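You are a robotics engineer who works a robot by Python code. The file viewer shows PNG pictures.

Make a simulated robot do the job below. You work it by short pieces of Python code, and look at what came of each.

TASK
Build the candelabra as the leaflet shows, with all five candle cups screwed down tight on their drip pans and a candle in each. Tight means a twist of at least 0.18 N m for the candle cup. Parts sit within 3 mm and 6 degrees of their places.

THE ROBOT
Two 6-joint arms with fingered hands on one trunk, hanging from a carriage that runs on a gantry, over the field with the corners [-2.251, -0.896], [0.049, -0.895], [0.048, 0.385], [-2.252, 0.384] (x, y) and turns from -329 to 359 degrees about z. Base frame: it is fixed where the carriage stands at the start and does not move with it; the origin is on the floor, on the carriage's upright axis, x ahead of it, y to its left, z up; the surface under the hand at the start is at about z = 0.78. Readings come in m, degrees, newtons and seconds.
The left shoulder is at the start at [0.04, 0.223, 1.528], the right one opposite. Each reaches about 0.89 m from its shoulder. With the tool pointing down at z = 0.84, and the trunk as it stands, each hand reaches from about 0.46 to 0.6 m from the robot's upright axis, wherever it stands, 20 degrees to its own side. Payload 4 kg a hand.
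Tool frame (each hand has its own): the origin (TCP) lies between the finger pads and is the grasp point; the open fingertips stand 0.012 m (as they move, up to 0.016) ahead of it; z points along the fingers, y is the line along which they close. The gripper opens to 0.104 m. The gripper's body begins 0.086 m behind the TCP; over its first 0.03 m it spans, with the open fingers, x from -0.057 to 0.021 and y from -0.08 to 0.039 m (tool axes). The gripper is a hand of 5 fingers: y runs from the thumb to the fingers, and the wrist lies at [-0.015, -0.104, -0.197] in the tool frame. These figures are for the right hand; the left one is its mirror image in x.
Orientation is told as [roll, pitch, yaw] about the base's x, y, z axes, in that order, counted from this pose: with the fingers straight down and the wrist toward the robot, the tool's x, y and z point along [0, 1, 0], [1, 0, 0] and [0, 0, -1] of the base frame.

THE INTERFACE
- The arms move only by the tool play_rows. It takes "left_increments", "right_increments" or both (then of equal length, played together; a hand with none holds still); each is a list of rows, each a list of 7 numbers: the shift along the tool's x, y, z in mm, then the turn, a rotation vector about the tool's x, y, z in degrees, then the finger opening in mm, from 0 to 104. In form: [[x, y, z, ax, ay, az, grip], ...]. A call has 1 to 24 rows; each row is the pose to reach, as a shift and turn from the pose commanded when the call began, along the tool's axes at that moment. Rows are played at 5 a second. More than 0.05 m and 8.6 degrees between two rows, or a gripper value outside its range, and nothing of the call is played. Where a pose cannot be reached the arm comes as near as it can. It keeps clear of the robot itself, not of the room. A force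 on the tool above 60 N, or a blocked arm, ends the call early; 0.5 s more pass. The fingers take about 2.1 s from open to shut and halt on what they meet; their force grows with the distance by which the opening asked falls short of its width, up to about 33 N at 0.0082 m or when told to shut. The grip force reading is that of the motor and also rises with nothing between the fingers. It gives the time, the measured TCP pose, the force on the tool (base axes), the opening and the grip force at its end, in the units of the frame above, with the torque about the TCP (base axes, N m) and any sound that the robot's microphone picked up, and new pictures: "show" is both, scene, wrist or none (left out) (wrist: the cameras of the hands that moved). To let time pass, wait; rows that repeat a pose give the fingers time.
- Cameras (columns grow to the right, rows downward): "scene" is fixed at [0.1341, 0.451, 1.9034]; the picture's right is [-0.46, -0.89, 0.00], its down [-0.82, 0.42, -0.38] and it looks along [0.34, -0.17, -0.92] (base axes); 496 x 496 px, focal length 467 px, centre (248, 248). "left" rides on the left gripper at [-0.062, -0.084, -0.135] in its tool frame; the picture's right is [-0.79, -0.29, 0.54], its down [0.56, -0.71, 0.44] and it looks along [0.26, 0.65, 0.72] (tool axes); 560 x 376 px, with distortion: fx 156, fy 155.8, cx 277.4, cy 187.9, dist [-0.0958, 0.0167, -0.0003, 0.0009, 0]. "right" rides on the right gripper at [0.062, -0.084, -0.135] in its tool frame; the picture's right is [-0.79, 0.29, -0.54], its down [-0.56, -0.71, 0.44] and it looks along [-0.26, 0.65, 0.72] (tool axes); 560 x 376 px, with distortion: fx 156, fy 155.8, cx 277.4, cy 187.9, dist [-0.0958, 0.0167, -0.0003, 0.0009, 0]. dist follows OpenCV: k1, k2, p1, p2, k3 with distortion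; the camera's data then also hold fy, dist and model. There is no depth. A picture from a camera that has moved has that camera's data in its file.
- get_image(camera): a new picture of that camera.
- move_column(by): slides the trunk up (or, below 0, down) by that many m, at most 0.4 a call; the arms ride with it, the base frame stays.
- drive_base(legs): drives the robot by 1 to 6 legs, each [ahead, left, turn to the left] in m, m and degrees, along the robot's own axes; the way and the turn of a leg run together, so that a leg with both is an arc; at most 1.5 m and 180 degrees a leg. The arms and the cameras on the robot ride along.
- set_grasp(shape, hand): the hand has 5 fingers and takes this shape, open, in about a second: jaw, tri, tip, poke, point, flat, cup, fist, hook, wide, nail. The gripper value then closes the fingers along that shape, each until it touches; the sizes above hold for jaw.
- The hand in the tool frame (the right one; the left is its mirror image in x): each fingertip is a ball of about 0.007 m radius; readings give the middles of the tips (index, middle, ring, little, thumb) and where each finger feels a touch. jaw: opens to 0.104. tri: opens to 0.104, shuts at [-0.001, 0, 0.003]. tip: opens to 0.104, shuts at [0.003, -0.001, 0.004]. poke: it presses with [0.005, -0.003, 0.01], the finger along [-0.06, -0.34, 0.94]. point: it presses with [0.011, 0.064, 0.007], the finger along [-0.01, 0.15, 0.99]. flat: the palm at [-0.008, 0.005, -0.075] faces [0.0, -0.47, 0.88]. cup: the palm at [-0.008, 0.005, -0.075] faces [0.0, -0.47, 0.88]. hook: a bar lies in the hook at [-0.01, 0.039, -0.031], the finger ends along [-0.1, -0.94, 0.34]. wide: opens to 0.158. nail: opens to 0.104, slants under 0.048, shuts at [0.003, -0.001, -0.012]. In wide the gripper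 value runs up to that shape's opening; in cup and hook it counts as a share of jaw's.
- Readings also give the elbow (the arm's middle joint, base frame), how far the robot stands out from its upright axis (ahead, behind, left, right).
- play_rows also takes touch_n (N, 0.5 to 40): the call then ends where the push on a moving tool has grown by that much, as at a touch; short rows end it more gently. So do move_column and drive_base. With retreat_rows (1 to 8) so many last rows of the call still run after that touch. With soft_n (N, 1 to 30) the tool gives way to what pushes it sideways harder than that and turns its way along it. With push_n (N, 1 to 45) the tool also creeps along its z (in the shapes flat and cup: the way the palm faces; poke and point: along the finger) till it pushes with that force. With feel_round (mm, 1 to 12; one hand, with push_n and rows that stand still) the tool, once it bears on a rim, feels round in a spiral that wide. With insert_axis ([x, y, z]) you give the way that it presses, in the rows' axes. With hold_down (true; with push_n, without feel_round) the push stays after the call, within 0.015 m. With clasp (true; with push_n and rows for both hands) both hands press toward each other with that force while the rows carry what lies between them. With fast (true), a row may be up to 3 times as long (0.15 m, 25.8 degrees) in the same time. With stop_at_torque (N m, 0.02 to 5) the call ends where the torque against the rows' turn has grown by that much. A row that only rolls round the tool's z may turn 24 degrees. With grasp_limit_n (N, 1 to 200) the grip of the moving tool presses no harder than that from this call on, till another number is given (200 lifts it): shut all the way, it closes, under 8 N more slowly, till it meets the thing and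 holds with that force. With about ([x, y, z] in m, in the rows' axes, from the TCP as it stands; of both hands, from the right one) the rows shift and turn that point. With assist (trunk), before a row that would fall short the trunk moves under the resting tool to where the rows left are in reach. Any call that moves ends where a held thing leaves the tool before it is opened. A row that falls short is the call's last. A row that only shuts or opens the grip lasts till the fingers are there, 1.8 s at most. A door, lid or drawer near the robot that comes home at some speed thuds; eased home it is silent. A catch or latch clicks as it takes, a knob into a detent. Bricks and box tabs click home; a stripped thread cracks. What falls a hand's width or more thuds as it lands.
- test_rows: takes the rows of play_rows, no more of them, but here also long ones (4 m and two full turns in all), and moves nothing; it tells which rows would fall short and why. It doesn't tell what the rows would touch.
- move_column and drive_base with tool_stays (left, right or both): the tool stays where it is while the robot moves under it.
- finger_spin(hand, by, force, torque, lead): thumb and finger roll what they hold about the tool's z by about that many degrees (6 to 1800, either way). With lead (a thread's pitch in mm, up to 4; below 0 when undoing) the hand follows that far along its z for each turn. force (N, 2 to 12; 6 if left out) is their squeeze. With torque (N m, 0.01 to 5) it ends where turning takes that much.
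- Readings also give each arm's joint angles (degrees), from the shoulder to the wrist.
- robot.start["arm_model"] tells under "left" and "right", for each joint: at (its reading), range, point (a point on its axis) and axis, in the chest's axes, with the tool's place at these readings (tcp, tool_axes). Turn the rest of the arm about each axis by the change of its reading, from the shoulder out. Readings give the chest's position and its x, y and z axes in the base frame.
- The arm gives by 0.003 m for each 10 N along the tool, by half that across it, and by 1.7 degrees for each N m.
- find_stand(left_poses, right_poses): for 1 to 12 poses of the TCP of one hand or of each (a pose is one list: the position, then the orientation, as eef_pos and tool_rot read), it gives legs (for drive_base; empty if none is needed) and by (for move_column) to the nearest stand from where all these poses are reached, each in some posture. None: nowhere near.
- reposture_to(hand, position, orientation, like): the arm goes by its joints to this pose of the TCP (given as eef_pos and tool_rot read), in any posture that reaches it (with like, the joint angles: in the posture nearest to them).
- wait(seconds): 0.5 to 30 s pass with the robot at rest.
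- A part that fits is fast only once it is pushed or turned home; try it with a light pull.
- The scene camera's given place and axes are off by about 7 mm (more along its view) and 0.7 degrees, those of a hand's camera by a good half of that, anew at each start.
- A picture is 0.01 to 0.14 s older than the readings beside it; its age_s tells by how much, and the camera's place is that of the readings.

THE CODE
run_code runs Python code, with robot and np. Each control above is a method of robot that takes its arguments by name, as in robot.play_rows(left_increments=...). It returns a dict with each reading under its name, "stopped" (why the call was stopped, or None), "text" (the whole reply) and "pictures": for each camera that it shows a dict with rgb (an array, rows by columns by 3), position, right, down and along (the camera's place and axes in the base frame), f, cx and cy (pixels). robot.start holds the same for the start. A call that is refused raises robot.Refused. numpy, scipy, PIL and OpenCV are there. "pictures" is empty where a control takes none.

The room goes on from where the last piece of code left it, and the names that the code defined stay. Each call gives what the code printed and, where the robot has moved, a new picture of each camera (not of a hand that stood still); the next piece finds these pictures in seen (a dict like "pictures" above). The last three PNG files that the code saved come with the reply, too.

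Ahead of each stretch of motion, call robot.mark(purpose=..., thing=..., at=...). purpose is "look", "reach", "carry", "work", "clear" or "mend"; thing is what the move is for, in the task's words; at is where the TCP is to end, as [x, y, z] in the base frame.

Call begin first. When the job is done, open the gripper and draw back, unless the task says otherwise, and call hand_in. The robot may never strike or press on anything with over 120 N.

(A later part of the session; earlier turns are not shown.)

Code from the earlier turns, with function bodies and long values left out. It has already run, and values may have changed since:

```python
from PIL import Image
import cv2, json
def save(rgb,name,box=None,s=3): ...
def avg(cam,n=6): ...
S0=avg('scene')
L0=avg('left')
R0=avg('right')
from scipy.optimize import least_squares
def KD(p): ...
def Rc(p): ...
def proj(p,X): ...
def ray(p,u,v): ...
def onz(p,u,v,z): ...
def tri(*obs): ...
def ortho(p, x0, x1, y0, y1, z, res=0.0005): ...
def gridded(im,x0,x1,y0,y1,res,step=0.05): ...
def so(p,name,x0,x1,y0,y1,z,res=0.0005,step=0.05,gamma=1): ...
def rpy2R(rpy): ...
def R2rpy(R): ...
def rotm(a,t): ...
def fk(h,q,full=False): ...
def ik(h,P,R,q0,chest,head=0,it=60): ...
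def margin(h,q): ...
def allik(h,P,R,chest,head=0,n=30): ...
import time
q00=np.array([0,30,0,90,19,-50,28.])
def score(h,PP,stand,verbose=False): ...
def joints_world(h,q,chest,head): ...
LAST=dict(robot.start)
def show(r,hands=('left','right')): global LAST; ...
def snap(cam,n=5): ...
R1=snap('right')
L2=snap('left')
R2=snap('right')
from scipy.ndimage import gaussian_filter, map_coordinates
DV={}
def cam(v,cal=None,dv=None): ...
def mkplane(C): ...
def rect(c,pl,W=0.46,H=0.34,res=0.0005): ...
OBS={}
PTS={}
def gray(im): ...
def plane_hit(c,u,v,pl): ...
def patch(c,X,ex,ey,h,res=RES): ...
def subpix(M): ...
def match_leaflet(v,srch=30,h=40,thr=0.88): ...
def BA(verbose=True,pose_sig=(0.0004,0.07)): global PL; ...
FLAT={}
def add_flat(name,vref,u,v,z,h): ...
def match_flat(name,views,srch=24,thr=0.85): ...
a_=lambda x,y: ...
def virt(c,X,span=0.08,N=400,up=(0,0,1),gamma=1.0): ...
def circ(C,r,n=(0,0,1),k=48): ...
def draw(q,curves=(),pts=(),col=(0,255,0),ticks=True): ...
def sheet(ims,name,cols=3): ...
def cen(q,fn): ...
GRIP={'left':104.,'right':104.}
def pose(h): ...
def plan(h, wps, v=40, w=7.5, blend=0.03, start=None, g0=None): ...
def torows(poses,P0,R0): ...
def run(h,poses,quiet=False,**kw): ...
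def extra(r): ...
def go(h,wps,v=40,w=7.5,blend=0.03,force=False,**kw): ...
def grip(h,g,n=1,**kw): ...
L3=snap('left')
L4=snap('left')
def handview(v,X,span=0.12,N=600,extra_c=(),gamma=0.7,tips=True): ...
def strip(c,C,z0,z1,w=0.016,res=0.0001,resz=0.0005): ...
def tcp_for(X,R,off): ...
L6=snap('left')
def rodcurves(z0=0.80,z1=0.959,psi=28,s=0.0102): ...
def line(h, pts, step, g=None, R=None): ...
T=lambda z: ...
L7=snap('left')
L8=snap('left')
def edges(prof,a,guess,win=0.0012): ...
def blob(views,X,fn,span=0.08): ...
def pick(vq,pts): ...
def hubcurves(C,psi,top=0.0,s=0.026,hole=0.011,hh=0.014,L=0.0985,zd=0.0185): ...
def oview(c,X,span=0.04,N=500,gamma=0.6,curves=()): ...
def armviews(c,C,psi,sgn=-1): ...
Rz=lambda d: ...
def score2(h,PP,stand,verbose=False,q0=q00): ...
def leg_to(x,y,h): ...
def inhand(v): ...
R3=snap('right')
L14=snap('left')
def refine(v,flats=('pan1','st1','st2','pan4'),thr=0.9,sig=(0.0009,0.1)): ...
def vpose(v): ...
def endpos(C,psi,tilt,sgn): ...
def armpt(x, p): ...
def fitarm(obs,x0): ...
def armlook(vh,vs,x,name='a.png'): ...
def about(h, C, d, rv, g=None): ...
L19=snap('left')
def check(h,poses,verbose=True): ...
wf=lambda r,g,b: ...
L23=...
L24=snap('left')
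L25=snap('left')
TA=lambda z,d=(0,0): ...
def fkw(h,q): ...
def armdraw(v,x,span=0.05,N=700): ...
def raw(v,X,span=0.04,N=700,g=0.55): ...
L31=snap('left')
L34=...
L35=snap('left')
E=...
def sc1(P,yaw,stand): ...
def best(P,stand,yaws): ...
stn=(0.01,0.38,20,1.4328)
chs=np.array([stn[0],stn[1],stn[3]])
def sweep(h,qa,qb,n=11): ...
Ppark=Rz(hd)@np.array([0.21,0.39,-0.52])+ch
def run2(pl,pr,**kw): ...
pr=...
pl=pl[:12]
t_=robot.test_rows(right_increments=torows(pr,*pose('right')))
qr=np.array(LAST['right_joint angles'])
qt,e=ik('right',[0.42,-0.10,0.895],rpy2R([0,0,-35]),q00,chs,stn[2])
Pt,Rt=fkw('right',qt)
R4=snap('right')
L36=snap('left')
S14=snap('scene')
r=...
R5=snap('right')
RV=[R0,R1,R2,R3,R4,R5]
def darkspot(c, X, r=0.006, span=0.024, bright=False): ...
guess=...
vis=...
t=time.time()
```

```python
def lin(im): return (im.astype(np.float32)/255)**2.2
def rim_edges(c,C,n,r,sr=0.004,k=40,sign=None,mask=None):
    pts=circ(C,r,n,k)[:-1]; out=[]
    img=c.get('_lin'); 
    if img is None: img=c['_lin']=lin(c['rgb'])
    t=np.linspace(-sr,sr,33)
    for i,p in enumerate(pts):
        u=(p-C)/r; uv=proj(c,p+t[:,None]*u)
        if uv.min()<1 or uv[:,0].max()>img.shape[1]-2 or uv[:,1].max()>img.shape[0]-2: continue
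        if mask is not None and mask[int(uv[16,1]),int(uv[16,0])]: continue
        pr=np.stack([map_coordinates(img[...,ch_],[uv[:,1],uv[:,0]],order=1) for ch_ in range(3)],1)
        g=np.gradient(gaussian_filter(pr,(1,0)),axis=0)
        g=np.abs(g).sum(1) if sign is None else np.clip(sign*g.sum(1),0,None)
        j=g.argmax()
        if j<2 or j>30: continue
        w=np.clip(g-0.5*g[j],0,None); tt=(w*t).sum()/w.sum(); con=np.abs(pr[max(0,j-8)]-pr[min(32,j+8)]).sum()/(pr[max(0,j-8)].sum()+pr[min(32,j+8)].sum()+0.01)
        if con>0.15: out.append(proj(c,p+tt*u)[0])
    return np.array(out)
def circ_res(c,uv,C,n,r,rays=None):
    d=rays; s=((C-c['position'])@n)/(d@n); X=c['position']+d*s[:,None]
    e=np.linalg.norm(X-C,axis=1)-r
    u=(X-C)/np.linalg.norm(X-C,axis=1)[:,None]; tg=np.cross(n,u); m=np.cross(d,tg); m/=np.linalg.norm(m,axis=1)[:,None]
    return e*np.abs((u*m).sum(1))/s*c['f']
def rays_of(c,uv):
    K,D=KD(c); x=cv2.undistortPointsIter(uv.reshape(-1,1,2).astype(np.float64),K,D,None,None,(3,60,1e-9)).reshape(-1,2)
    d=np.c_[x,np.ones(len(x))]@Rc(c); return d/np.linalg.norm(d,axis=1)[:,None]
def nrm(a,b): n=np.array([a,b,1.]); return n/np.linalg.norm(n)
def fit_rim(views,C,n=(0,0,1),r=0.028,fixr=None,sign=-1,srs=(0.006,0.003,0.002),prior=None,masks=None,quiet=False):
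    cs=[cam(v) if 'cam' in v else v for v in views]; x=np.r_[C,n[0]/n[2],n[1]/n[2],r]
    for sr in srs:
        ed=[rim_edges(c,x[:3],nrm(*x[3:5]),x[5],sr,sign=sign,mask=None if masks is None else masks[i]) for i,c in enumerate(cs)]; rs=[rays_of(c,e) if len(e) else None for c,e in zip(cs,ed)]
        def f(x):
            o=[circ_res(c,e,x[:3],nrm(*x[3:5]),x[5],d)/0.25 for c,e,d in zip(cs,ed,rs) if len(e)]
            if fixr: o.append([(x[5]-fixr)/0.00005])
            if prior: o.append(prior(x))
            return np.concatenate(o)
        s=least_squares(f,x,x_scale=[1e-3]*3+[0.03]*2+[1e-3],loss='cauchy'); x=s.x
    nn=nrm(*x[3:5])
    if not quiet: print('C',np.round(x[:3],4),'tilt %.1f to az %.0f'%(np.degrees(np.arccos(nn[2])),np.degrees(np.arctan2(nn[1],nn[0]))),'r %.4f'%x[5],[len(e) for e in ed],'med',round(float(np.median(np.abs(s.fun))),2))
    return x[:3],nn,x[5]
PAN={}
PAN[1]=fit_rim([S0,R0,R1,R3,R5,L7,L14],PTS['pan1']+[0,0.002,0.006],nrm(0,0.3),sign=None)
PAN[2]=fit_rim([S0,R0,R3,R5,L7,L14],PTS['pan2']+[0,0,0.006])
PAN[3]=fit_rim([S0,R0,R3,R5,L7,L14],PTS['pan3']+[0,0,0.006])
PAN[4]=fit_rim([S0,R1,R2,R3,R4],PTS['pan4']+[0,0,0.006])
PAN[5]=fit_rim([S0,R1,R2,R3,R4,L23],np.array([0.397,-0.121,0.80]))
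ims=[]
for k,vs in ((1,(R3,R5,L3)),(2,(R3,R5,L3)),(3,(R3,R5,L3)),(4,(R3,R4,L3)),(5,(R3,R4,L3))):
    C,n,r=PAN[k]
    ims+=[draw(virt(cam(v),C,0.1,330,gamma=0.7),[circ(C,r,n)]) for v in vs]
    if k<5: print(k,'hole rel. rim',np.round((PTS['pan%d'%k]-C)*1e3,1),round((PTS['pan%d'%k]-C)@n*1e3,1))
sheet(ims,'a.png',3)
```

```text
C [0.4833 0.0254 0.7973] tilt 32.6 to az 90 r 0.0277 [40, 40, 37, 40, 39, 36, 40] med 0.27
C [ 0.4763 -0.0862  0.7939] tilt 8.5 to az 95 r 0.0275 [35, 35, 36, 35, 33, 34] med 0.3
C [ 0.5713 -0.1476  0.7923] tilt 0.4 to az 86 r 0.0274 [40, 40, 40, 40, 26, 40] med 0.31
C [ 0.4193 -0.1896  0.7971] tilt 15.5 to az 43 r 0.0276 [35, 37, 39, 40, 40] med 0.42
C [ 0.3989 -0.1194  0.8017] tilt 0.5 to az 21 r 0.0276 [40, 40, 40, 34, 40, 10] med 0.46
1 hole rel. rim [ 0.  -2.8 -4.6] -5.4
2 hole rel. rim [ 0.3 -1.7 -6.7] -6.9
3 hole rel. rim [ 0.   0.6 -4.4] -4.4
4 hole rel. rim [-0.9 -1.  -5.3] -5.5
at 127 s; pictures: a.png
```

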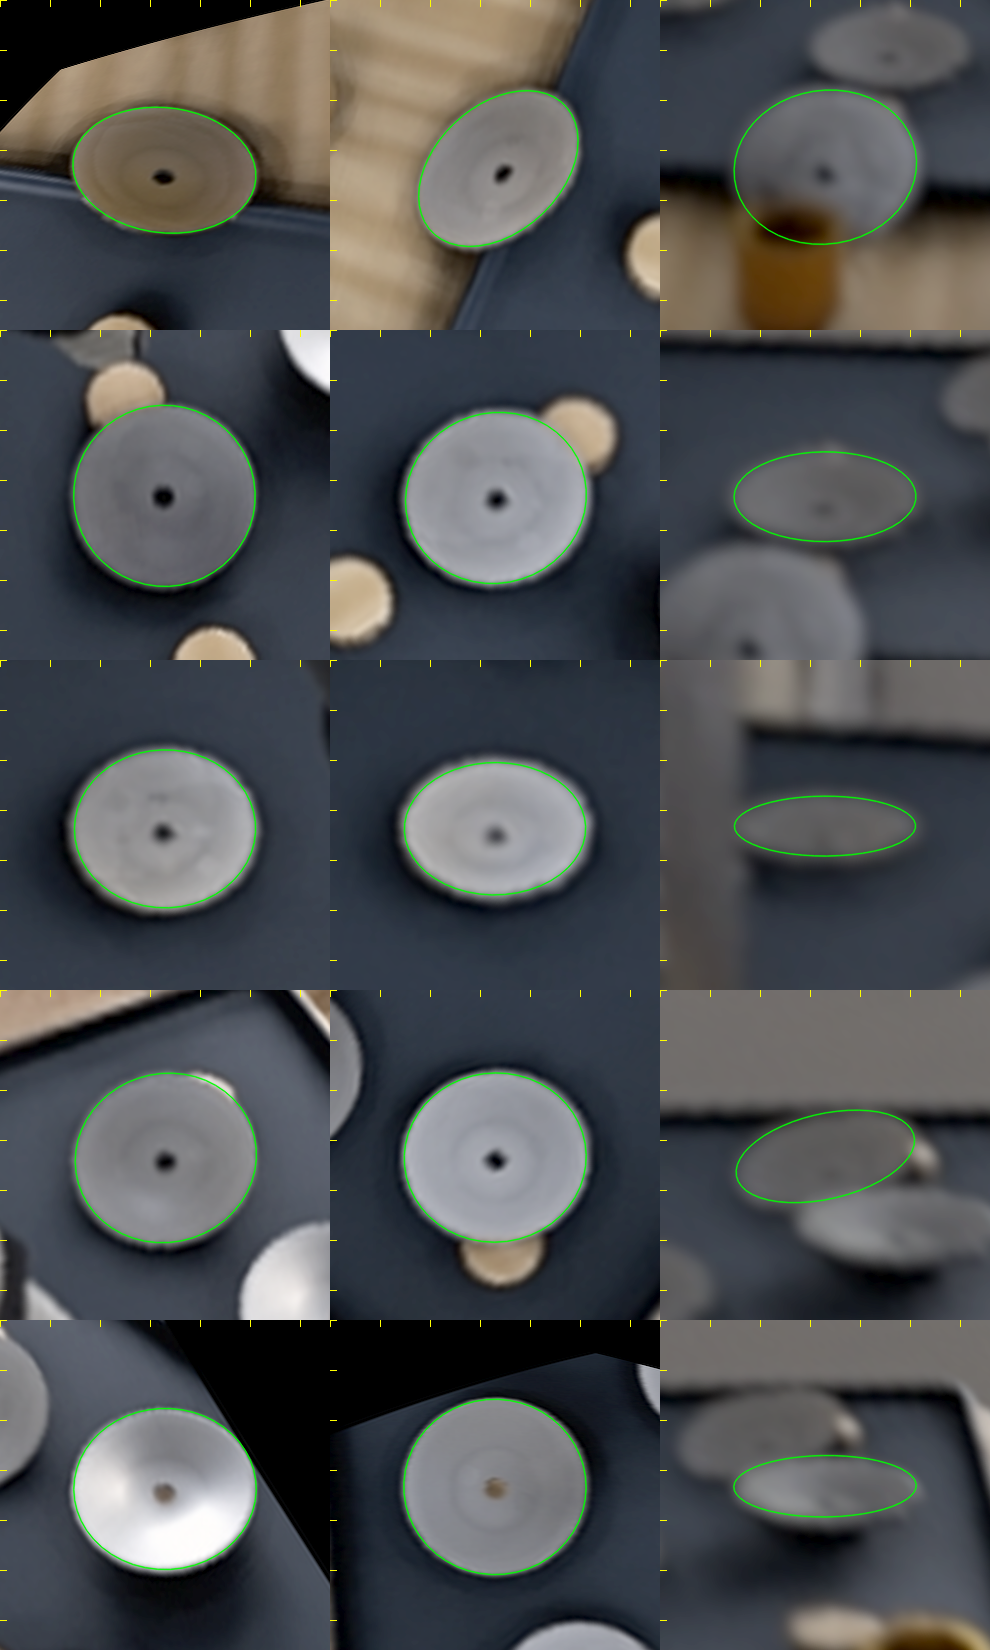

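```python
r=robot.set_grasp(shape='tri',hand='right'); GRIP['right']=104; show(r,('right',))
Rp5=rpy2R([0,0,-35]); C5=PAN[5][0]
Pg=tcp_for(C5+[0,0,-0.0015],Rp5,np.array([0,0.0005,0.0036]))
robot.mark(purpose='reach',thing='drip pan',at=list(Pg))
r=go('right',[(Pg+[0,0,0.028],Rp5,70)],v=20)
R6=snap('right'); print(r['right_fingertips'])
def refine(v,flats=(),thr=0.93,sig=(0.0008,0.09),spots=(),quiet=False):
    n=match_leaflet(v,12)
    for k in flats: match_flat(k,[v],thr=thr)
    for k in spots:
        c=cam(v); X,con=darkspot(c,PTS[k]); uv=proj(c,X)[0]
        if con>12 and np.linalg.norm(X-PTS[k])<0.004: OBS[k][v['id']]=(uv[0],uv[1],0.35)
    ks=[k for k in OBS if v['id'] in OBS[k] and k in PTS and len(OBS[k])>2]
    if not ks: return
    X=np.array([PTS[k] for k in ks]); o=np.array([OBS[k][v['id']] for k in ks])
    s=least_squares(lambda d:np.r_[((proj(cam(v,dv=d),X)-o[:,:2])/o[:,2:]).ravel(),d[:3]/sig[0],d[3:]/np.radians(sig[1])],np.zeros(6),x_scale=0.001,loss='soft_l1',f_scale=2)
    DV[v['id']]=s.x
    if not quiet: print('refined',len(ks),np.round(s.x[:3]*1e3,1),np.round(np.degrees(s.x[3:]),2),'rms %.2f'%np.sqrt(np.mean((proj(cam(v),X)-o[:,:2])**2)))
refine(R6,('st1','st2'),spots=('pan1','pan2','pan3'))
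Image.fromarray(handview(R6,C5,0.14,700,extra_c=[circ(C5,0.0276),circ(C5-[0,0,0.0055],0.0035)])[1]).save('a.png')
```

```text
t 127.6 stopped None base [0.0122, 0.3715, 20.2] chest [0.0125, 0.3703, 1.4313]
  right [0.422, -0.1117, 0.8958] [0.2, 0.1, -34.9] F [-0.9, -0.3, 0.1] M [0.01, 0.01, -0.01] gap 0.1038 gf 0.0 q [-53.4, 57.2, 0.0, 100.7, -8.4, -42.3, 110.1]
check n=5 margin 13 maxdq 5 min|q6| 35 q2 42..56 rack 0.83 err 0.0000 [-44.  42.   0.  88. -14. -35. 100.]
t 129.1 stopped None base [0.0122, 0.3715, 20.2] chest [0.0125, 0.3703, 1.4313]
  right [0.398, -0.1172, 0.8307] [0.2, 0.1, -34.9] F [-0.3, 0.0, 0.9] M [0.01, -0.02, 0.02] gap 0.0696 gf 0.0 q [-43.4, 41.8, 0.0, 88.4, -13.6, -34.9, 98.0]
   > right joints allow a turn about the tool's z of: [130.0, -30.0]
[[0.0093, 0.0405, 0.0043], [-0.0108, 0.0434, 0.0041], [-0.0255, -0.007, -0.0557], [-0.0425, -0.0103, -0.0621], [-0.0002, -0.0416, 0.0032]]
code12:15: RuntimeWarning: overflow encountered in cast
  uv=proj(c,P).astype(np.float32); z=(P-c['position'])@c['along']
refined 5 [ 0.4 -0.8  0.6] [-0.   -0.02 -0.  ] rms 0.23
at 129 s; pictures: scene, right, a.png
```

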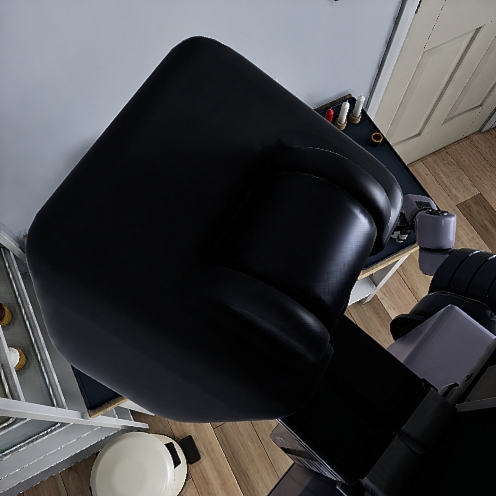

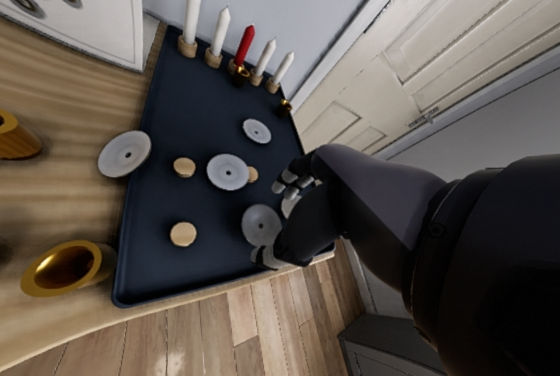

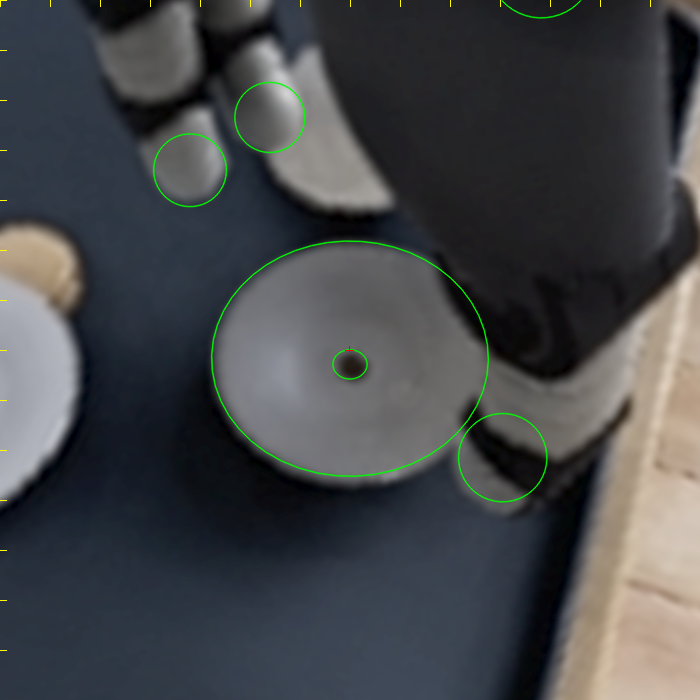

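```python
Pv,Rv=vpose(R6); P,R=pose('right'); tg=Pg+(P-Pv)+[0,0,-0.0003]
r=run('right',line('right',[tg+[0,0,0.014],tg],4.5,g=68,R=Rp5),touch_n=4)
R7=snap('right'); refine(R7,('st1','st2'),spots=('pan1','pan2','pan3')); Pv,Rv=vpose(R7); print('pan in tool',np.round(Rv.T@(C5-Pv)*1e3,1),r['right_fingertips'])
r=grip('right',0,grasp_limit_n=8)
R8=snap('right'); DV[R8['id']]=DV[R7['id']]+np.r_[R7['tcp']-R8['tcp'],0,0,0]
sheet([handview(v,C5,0.1,600,extra_c=[circ(C5,0.0276),circ(C5-[0,0,0.0055],0.0035)],tips=v is R8)[1] for v in (R7,R8)],'a.png',2)
```

```text
t 131.2 stopped None base [0.0122, 0.3715, 20.2] chest [0.0125, 0.3703, 1.4313]
  right [0.3978, -0.1193, 0.8051] [-0.3, 0.0, -34.9] F [0.0, 0.7, -0.1] M [-0.01, 0.0, -0.01] gap 0.0689 gf 0.1 q [-38.4, 37.2, 0.0, 81.7, -15.6, -32.0, 94.1]
   > right joints allow a turn about the tool's z of: [140.0, -30.0]
refined 5 [-0.1  0.  -0.5] [-0.02  0.    0.04] rms 0.25
pan in tool [0.6 1.1 2.9] [[0.0093, 0.0405, 0.0043], [-0.0099, 0.0409, 0.0038], [-0.0255, -0.007, -0.0557], [-0.0425, -0.0103, -0.0621], [-0.0002, -0.0416, 0.0032]]
t 132.5 stopped None base [0.0122, 0.3715, 20.2] chest [0.0124, 0.3703, 1.4313]
  right [0.3996, -0.1181, 0.8046] [-0.3, 0.0, -34.9] F [-0.5, 0.6, 0.0] M [0.02, 0.01, 0.02] gap 0.0483 gf 8.3 q [-38.2, 37.2, 0.0, 81.6, -15.5, -32.0, 93.9]
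   > left_mean force: [0.22, 0.07, -0.05]
   > right_mean force: [0.07, -0.15, 0.18]
   > right_touch: [[0.0055, 0.0257, 0.0038], [-0.0099, 0.0234, 0.0039], -, -, [-0.0005, -0.0289, 0.005]]
   > right joints allow a turn about the tool's z of: [140.0, -30.0]
  tips [[0.0085, 0.0305, 0.0036], [-0.0102, 0.0303, 0.004], [-0.0256, -0.0068, -0.0565], [-0.0413, -0.0099, -0.0631], [0.0, -0.0344, 0.0027]]
at 132 s; pictures: scene, right, a.png
```

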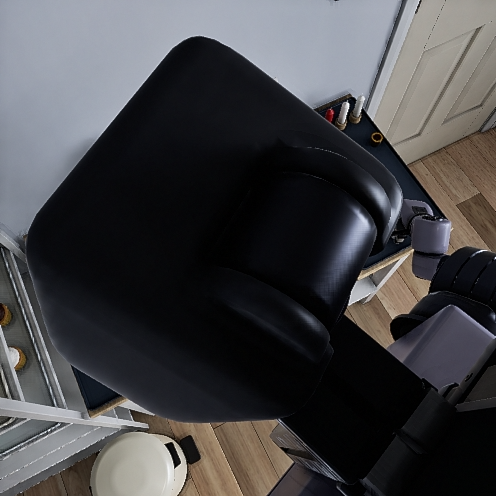

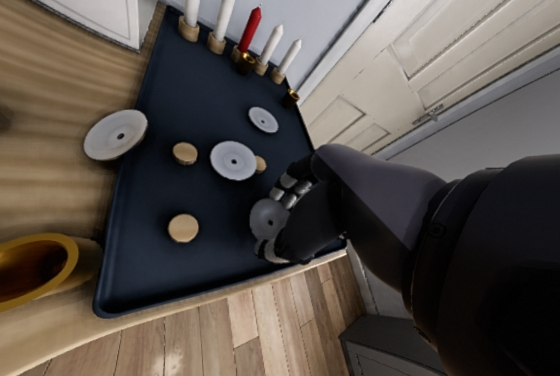

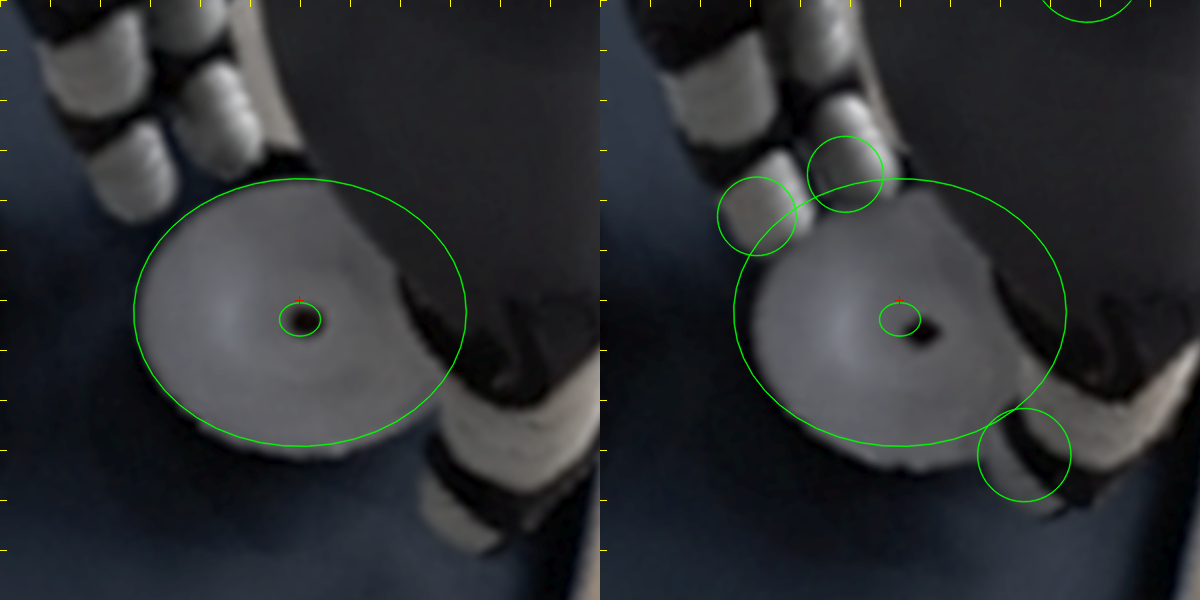

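```python
for v in (L34,L35,L36,L31): refine(v,spots=('pan1','pan2','pan3'))
flat=lambda x:x[3:5]/0.01
for k in 'LRFN':
    vs={'L':[S14,L34,L35,L36,L31,L24],'R':[S14,L34,L35,L24,L25,L23],'F':[S14,L36],'N':[S14,L34,L35,L36]}[k]
    C,n,r=fit_rim(vs,E[k]+[-0.0008,0,0],r=0.0122,sign=None,srs=(0.003,0.002),prior=flat); 
    if k!='F': E[k]=C
ims=[]
def seatcv(k): 
    C=E[k]; h=0.0105
    return [circ(C,0.0122 if k!='C' else 0.008),circ(C+[0,0,h],0.003)]
for k in 'LRFNC':
    ims+=[draw(virt(cam(v),E[k]+[0,0,0.004],0.04,320,gamma=0.7),seatcv(k)) for v in (S14,L35 if k!='C' else L34,L36,L31 if k!='C' else L7)]
sheet(ims,'a.png',4)
```

```text
refined 14 [-0.4  0.7  0.1] [-0.01  0.01 -0.01] rms 0.10
refined 18 [ 0.1 -0.5 -0.6] [-0.    0.01 -0.01] rms 0.07
refined 29 [ 0.2 -0.2 -0.4] [-0.07  0.04  0.01] rms 0.08
refined 8 [-0.4  0.3 -0.3] [ 0.02  0.02 -0.  ] rms 0.08
C [0.4548 0.3484 0.8877] tilt 1.2 to az -88 r 0.0122 [29, 36, 39, 7, 39, 34] med 0.64
C [0.5221 0.1636 0.8874] tilt 5.2 to az 89 r 0.0114 [38, 28, 20, 25, 20, 35] med 0.7
C [0.5791 0.2928 0.9357] tilt 0.5 to az 178 r 0.0124 [37, 22] med 0.49
C [0.3968 0.2189 0.9366] tilt 1.0 to az 119 r 0.0119 [36, 38, 39, 32] med 0.6
at 132 s; pictures: a.png
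```

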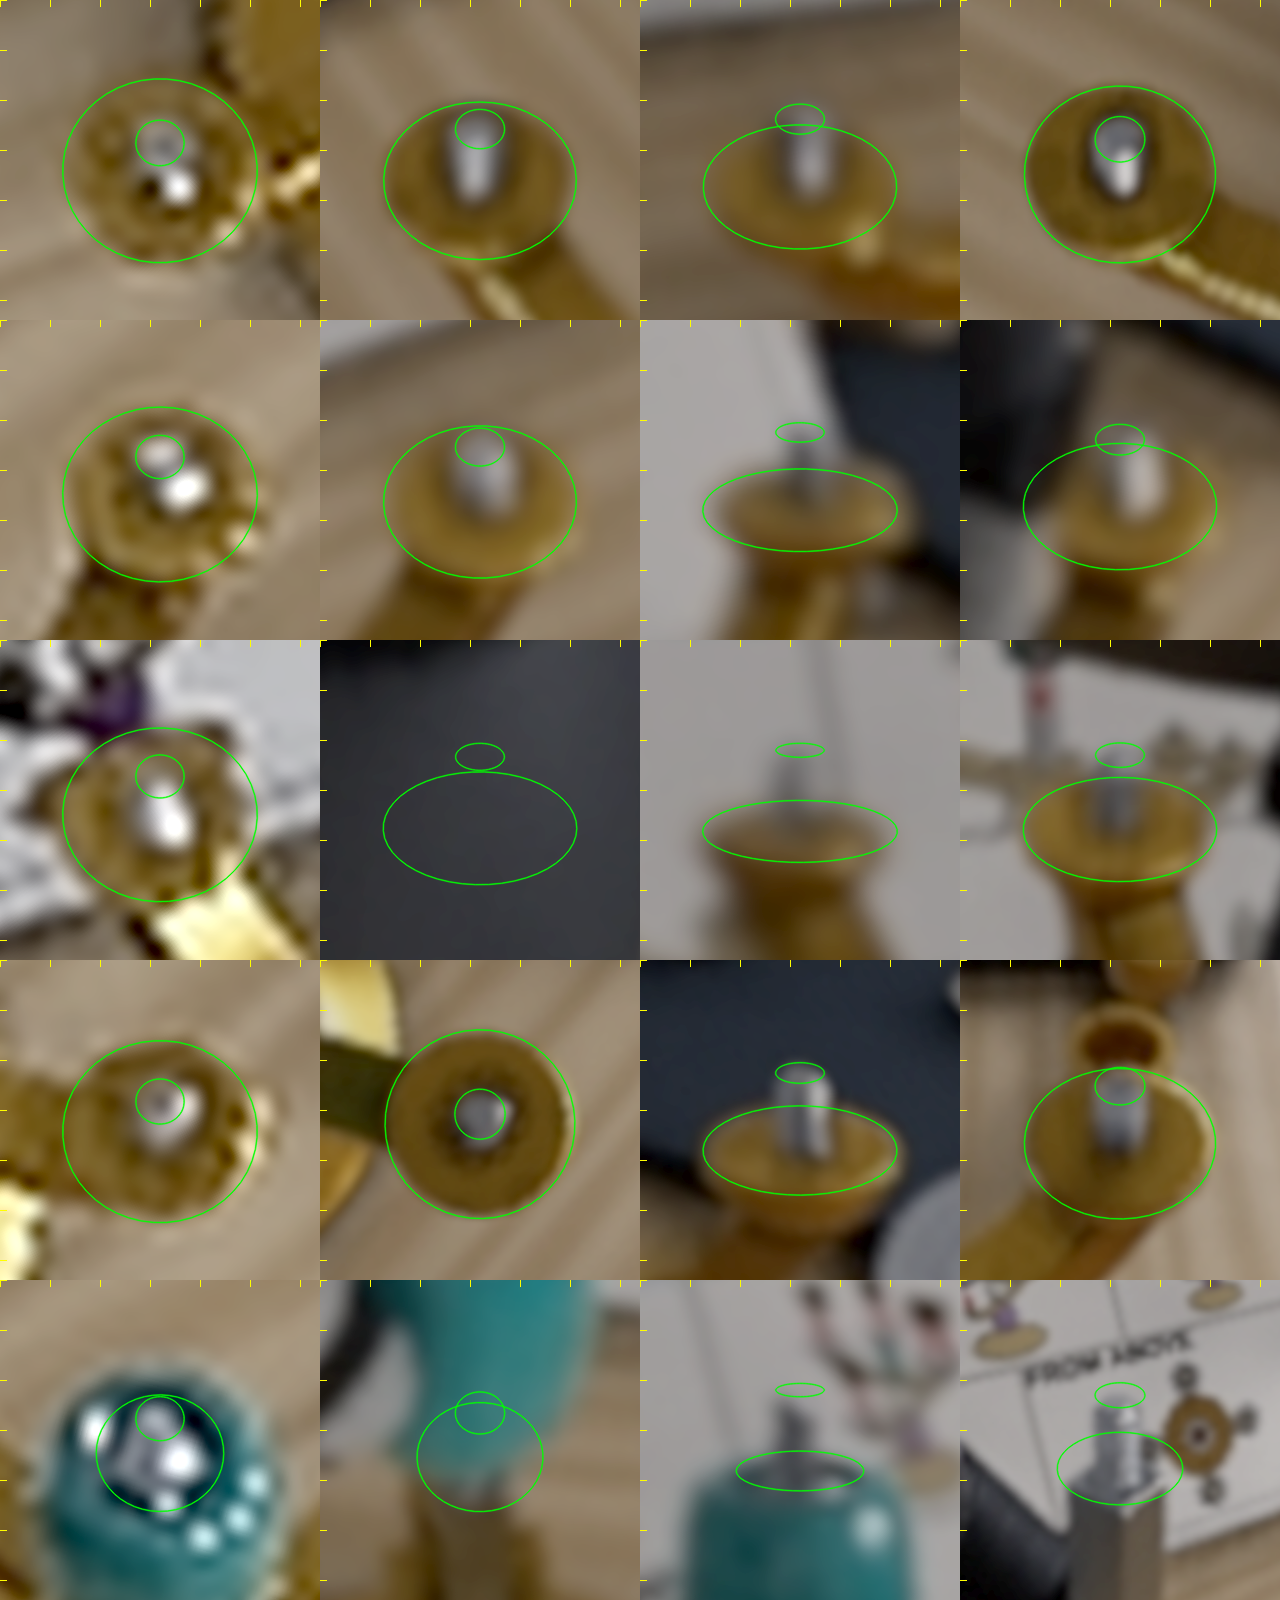

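```python
import warnings; warnings.filterwarnings('ignore')
E={'L':np.array([0.4548,0.3484,0.8877]),'R':np.array([0.5212,0.1630,0.8872]),'F':np.array([0.5791,0.2928,0.9355]),'N':np.array([0.3968,0.2187,0.9366]),'C':np.array([0.4880,0.2556,0.9605])}
RC=E['C'][:2]
def handmask(v):
    # the fingers and thumb near the grasp, as seen by the hand camera
    m=np.zeros(v['rgb'].shape[:2],np.uint8); c=cam(v); P,R=vpose(v)
    for i in (0,1,4):
        t=np.array(v['tips'][i]); 
        for k in np.linspace(0,1,8):
            p=P+R@(t+k*np.array([0,-0.018 if i==4 else 0.012,-0.04])); rad=(0.0095+0.009*k if i==4 else 0.009)
            if i==1 and abs(t[1])<0.012 and t[2]<-0.02: continue
            cv2.fillConvexPoly(m,np.round(proj(c,circ(p,rad,p-c['position'],16))).astype(np.int32),1)
    return m
_snap=snap
def snap(cm,n=5):
    q=_snap(cm,n)
    if cm!='scene': q['tips']=LAST[cm+'_fingertips']; q['touch']=LAST.get(cm+'_touch')
    return q
def pan_in_hand(v,off0,n0=np.array([0,0,-1.]),zsig=0.001,name=None,extra_c=()):
    c=cam(v); P,R=vpose(v); C=P+R@off0; n=R@n0; m=handmask(v)
    for it in range(2):
        Hc=C-0.0055*n; Hx,con=darkspot(c,Hc,r=0.006); Hb,conb=darkspot(c,Hc,r=0.006,bright=True)
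        if conb>con: Hx,con=Hb,conb
        uvh=proj(c,Hx)[0]
        def pr(x):
            o=R.T@(x[:3]-P); nn=nrm(*x[3:5])
            return np.r_[(o[2]-off0[2])/zsig,(proj(c,x[:3]-0.006*nn)[0]-uvh)/(0.15 if con>10 else 5)]
        C,n,r=fit_rim([c],C,n,0.0276,fixr=0.0278,sign=None,srs=(0.005,0.0025) if it==0 else (0.002,),prior=pr,masks=[m],quiet=it==0)
    off=R.T@(C-P); print('in tool',np.round(off*1e3,1),'normal in tool',np.round(R.T@n,3),'hole contrast %.0f'%con)
    if name:
        q=virt(c,C-[0,0,0.015],0.12,800,gamma=0.7); Image.fromarray(draw(q,[circ(C,r,n),circ(C-0.0055*n,0.0034,n)]+list(extra_c))).save(name)
    return off,R.T@n
R8['tips']=LAST['right_fingertips']
offP,nP=pan_in_hand(R8,np.array([-0.002,-0.002,0.004]))
P,R=pose('right'); RL=rpy2R([0,0,50])
def seat_tcp(k,R,off,h): return E[k]+[0,0,h]-R@off
robot.mark(purpose='carry',thing='drip pan',at=list(seat_tcp('L',RL,offP,0.0075)))
hov=seat_tcp('L',RL,offP,0.0075+0.0105+0.043)
wps=[(P+[0.003,0.005,0.045],R,0),([0.46,0.03,0.93],[0,0,0],0),([0.46,0.14,1.0],[0,0,25],0),([0.455,0.27,1.005],[0,0,45],0),(hov+[0,0,0.04],RL,0),(hov,RL,0)]
ps=plan('right',wps,v=42); ok=check('right',ps); t_=robot.test_rows(right_increments=torows(ps+[(hov-[0,0,0.05],RL,0)],*pose('right'))); print(t_['text'][:200])
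if ok and 'every row' in t_['text']:
    r=run('right',ps); R9=snap('right'); refine(R9)
    offP,nP=pan_in_hand(R9,offP,nP,name='a.png',extra_c=seatcv('L'))
```

```text
C [ 0.3949 -0.1187  0.8003] tilt 4.1 to az 85 r 0.0270 [16] med 0.43
in tool [-1.1 -2.7  4.3] normal in tool [ 0.056 -0.036 -0.998] hole contrast 62
check n=17 margin 11 maxdq 16 min|q6| 34 q2 -12..51 rack 0.48 err 0.0000 [ -8. -12.   0. 118.   9. -79. -34.]
right hand would fall short: row 16, 17 (row 16: the arm would meet the robot's body; short by 0.014 m and 1.0 degrees; another posture of the arm reaches the last pose; with assist the robot looks fo
at 132 s; pictures: scene
```

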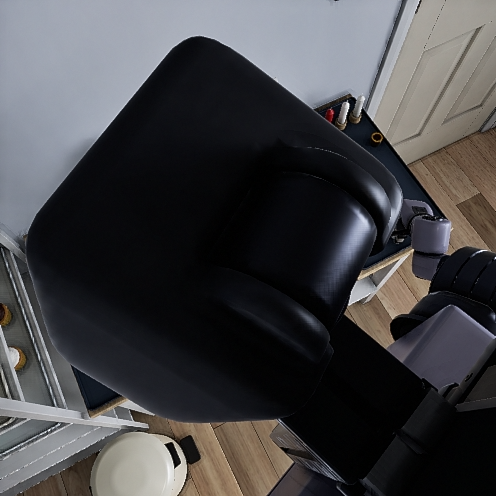

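```python
RL=rpy2R([0,0,70]); hov=seat_tcp('L',RL,offP,0.0075+0.0105+0.043)
wps=[(P+[0.003,0.005,0.045],R,0),([0.46,0.03,0.93],[0,0,2],0),([0.46,0.14,1.0],[0,0,32],0),([0.455,0.27,1.005],[0,0,62],0),(hov+[0,0,0.04],RL,0),(hov,RL,0)]
ps=plan('right',wps,v=42); ok=check('right',ps); t_=robot.test_rows(right_increments=torows(ps+[(hov-[0,0,0.05],RL,0)],*pose('right'))); print(t_['text'][:200])
if ok and 'every row' in t_['text']:
    r=run('right',ps); R9=snap('right'); refine(R9)
    offP,nP=pan_in_hand(R9,offP,nP,name='a.png',extra_c=seatcv('L'))
```

```text
check n=19 margin 12 maxdq 15 min|q6| 34 q2 -5..55 rack 0.49 err 0.0000 [ -4.  -4.   0. 117.  23. -88. -47.]
every row is in reach
right fingertips at the last pose, as now bent (base frame): [[0.458, 0.38, 0.898], [0.475, 0.374, 0.898], [0.477, 0.334, 0.959], [0.491, 0.325, 0.965], [0.443, 0.316, 0.899]]
t 133.5 stopped stopped in row 3 (right hand): the held thing left the tool; the commanded pose is now the measured one base [0.0121, 0.3716, 20.2] chest [0.0126, 0.3701, 1.4314]
  right [0.3984, -0.114, 0.8269] [-0.4, -0.1, -34.2] F [0.0, -0.9, -0.8] M [0.03, -0.01, -0.02] gap 0.024 gf 0.0 q [-42.1, 40.4, 0.0, 87.5, -14.4, -35.0, 96.1]
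   > right joints allow a turn about the tool's z of: [130.0, -300.0]
   > stopped in row 3 (right hand): the held thing left the tool; the commanded pose is now the measured one
C [ 0.3968 -0.1097  0.8229] tilt 48.4 to az 37 r 0.0278 [9] med 0.33
in tool [ 2.7 -3.7  4. ] normal in tool [ 0.702  0.247 -0.668] hole contrast 54
at 134 s; pictures: scene, right, a.png
```

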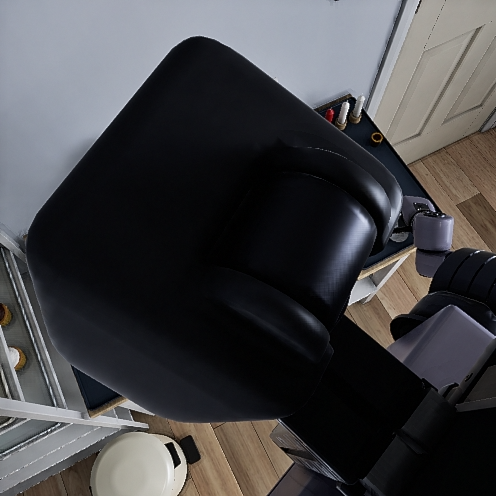

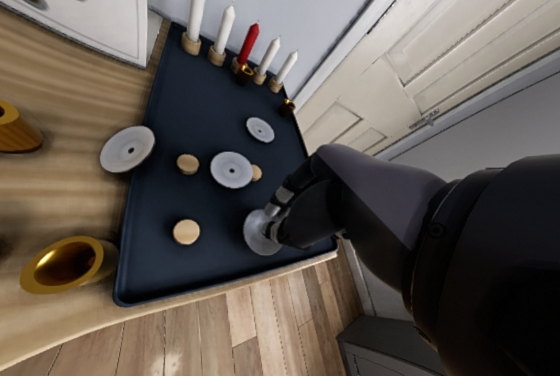

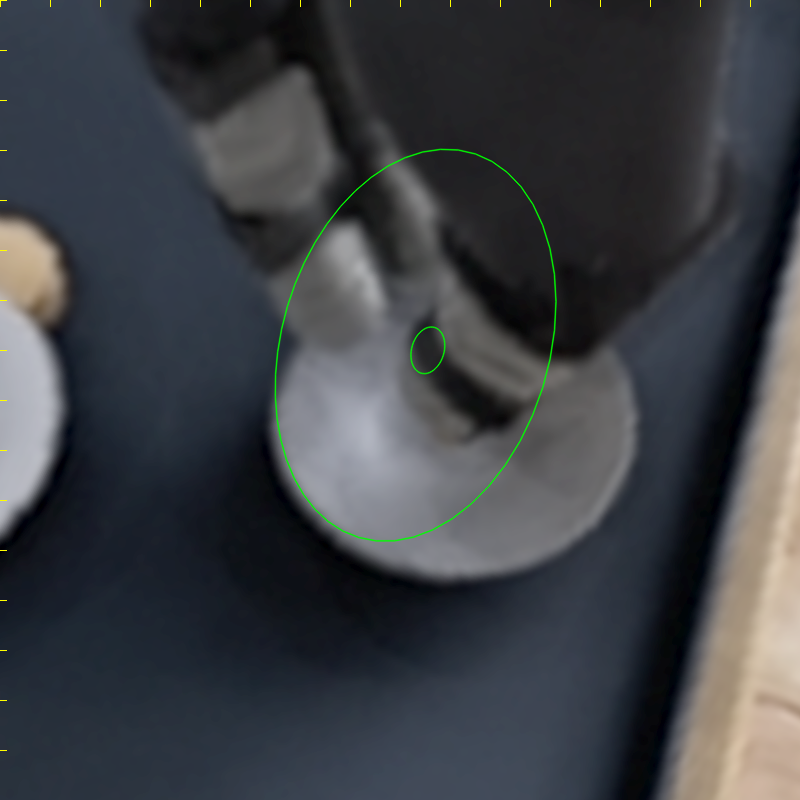

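```python
print(LAST['text'][-900:])
refine(R9,('st1','st2'),spots=('pan1','pan2','pan3'))
c=cam(R9); m=handmask(R9)
res5=fit_rim([c],np.array([0.394,-0.118,0.801]),r=0.0278,fixr=0.0278,sign=None,srs=(0.006,0.003),masks=[m],prior=lambda x:np.r_[(x[2]-0.8012)/0.001])
ims=[]
for v in (R7,R8,R9):
    q=virt(cam(v),[0.396,-0.118,0.80],0.09,600,gamma=0.6); ims.append(draw(q,[circ(C5,0.0276)] if v is not R9 else [circ(C5,0.0276),circ(res5[0],0.0278,res5[1])]))
sheet(ims,'a.png',3)
# side views of the pan on its stand and of the fingers
sheet([draw(virt(cam(v),C5-[0,0,0.004],0.1,600,gamma=0.5)) for v in (L4,L36,L2,L8)],'b.png',2)
sheet([draw(virt(cam(v),R2['tcp']+[0,0,0.03],0.2,600,gamma=0.6)) for v in (L7,L8,L3,L6)],'c.png',2)
```

```text
.2533]
right_eef_pos: [0.3984, -0.114, 0.8269]
right_tool_rot: [-0.4, -0.1, -34.2]
right_force: [0.0, -0.9, -0.8]
right_moment: [0.03, -0.01, -0.02]
right_finger_gap: 0.024
right_grasp_force: 0.0
right_shape: tri
right_fingertips: [[0.0065, 0.0185, 0.0036], [-0.0098, 0.018, 0.0038], [-0.0257, -0.007, -0.055], [-0.042, -0.0104, -0.0622], [-0.0002, -0.0198, 0.0033]]
right_joint angles: [-42.1, 40.4, 0.0, 87.5, -14.4, -35.0, 96.1]
right_elbow: [0.0586, -0.083, 1.217]
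right joints allow a turn about the tool's z of: [130.0, -300.0]
trunk travel left (down, up): [-0.685, 0.115]
robot x, y, heading: [0.0121, 0.3716, 20.2]
stands out: [0.271, 0.256, 0.496, 0.644]
chest position: [0.0126, 0.3701, 1.4314]
chest axes: [[0.9415, 0.3371, 0.0001], [-0.3371, 0.9415, -0.0004], [-0.0002, 0.0003, 1.0]]
stopped in row 3 (right hand): the held thing left the tool; the commanded pose is now the measured one
refined 5 [ 0.1 -1.4 -0.4] [-0.01  0.   -0.02] rms 0.27
C [ 0.3892 -0.1163  0.8009] tilt 1.0 to az -111 r 0.0278 [22] med 0.3
at 134 s; pictures: a.png, b.png, c.png
```

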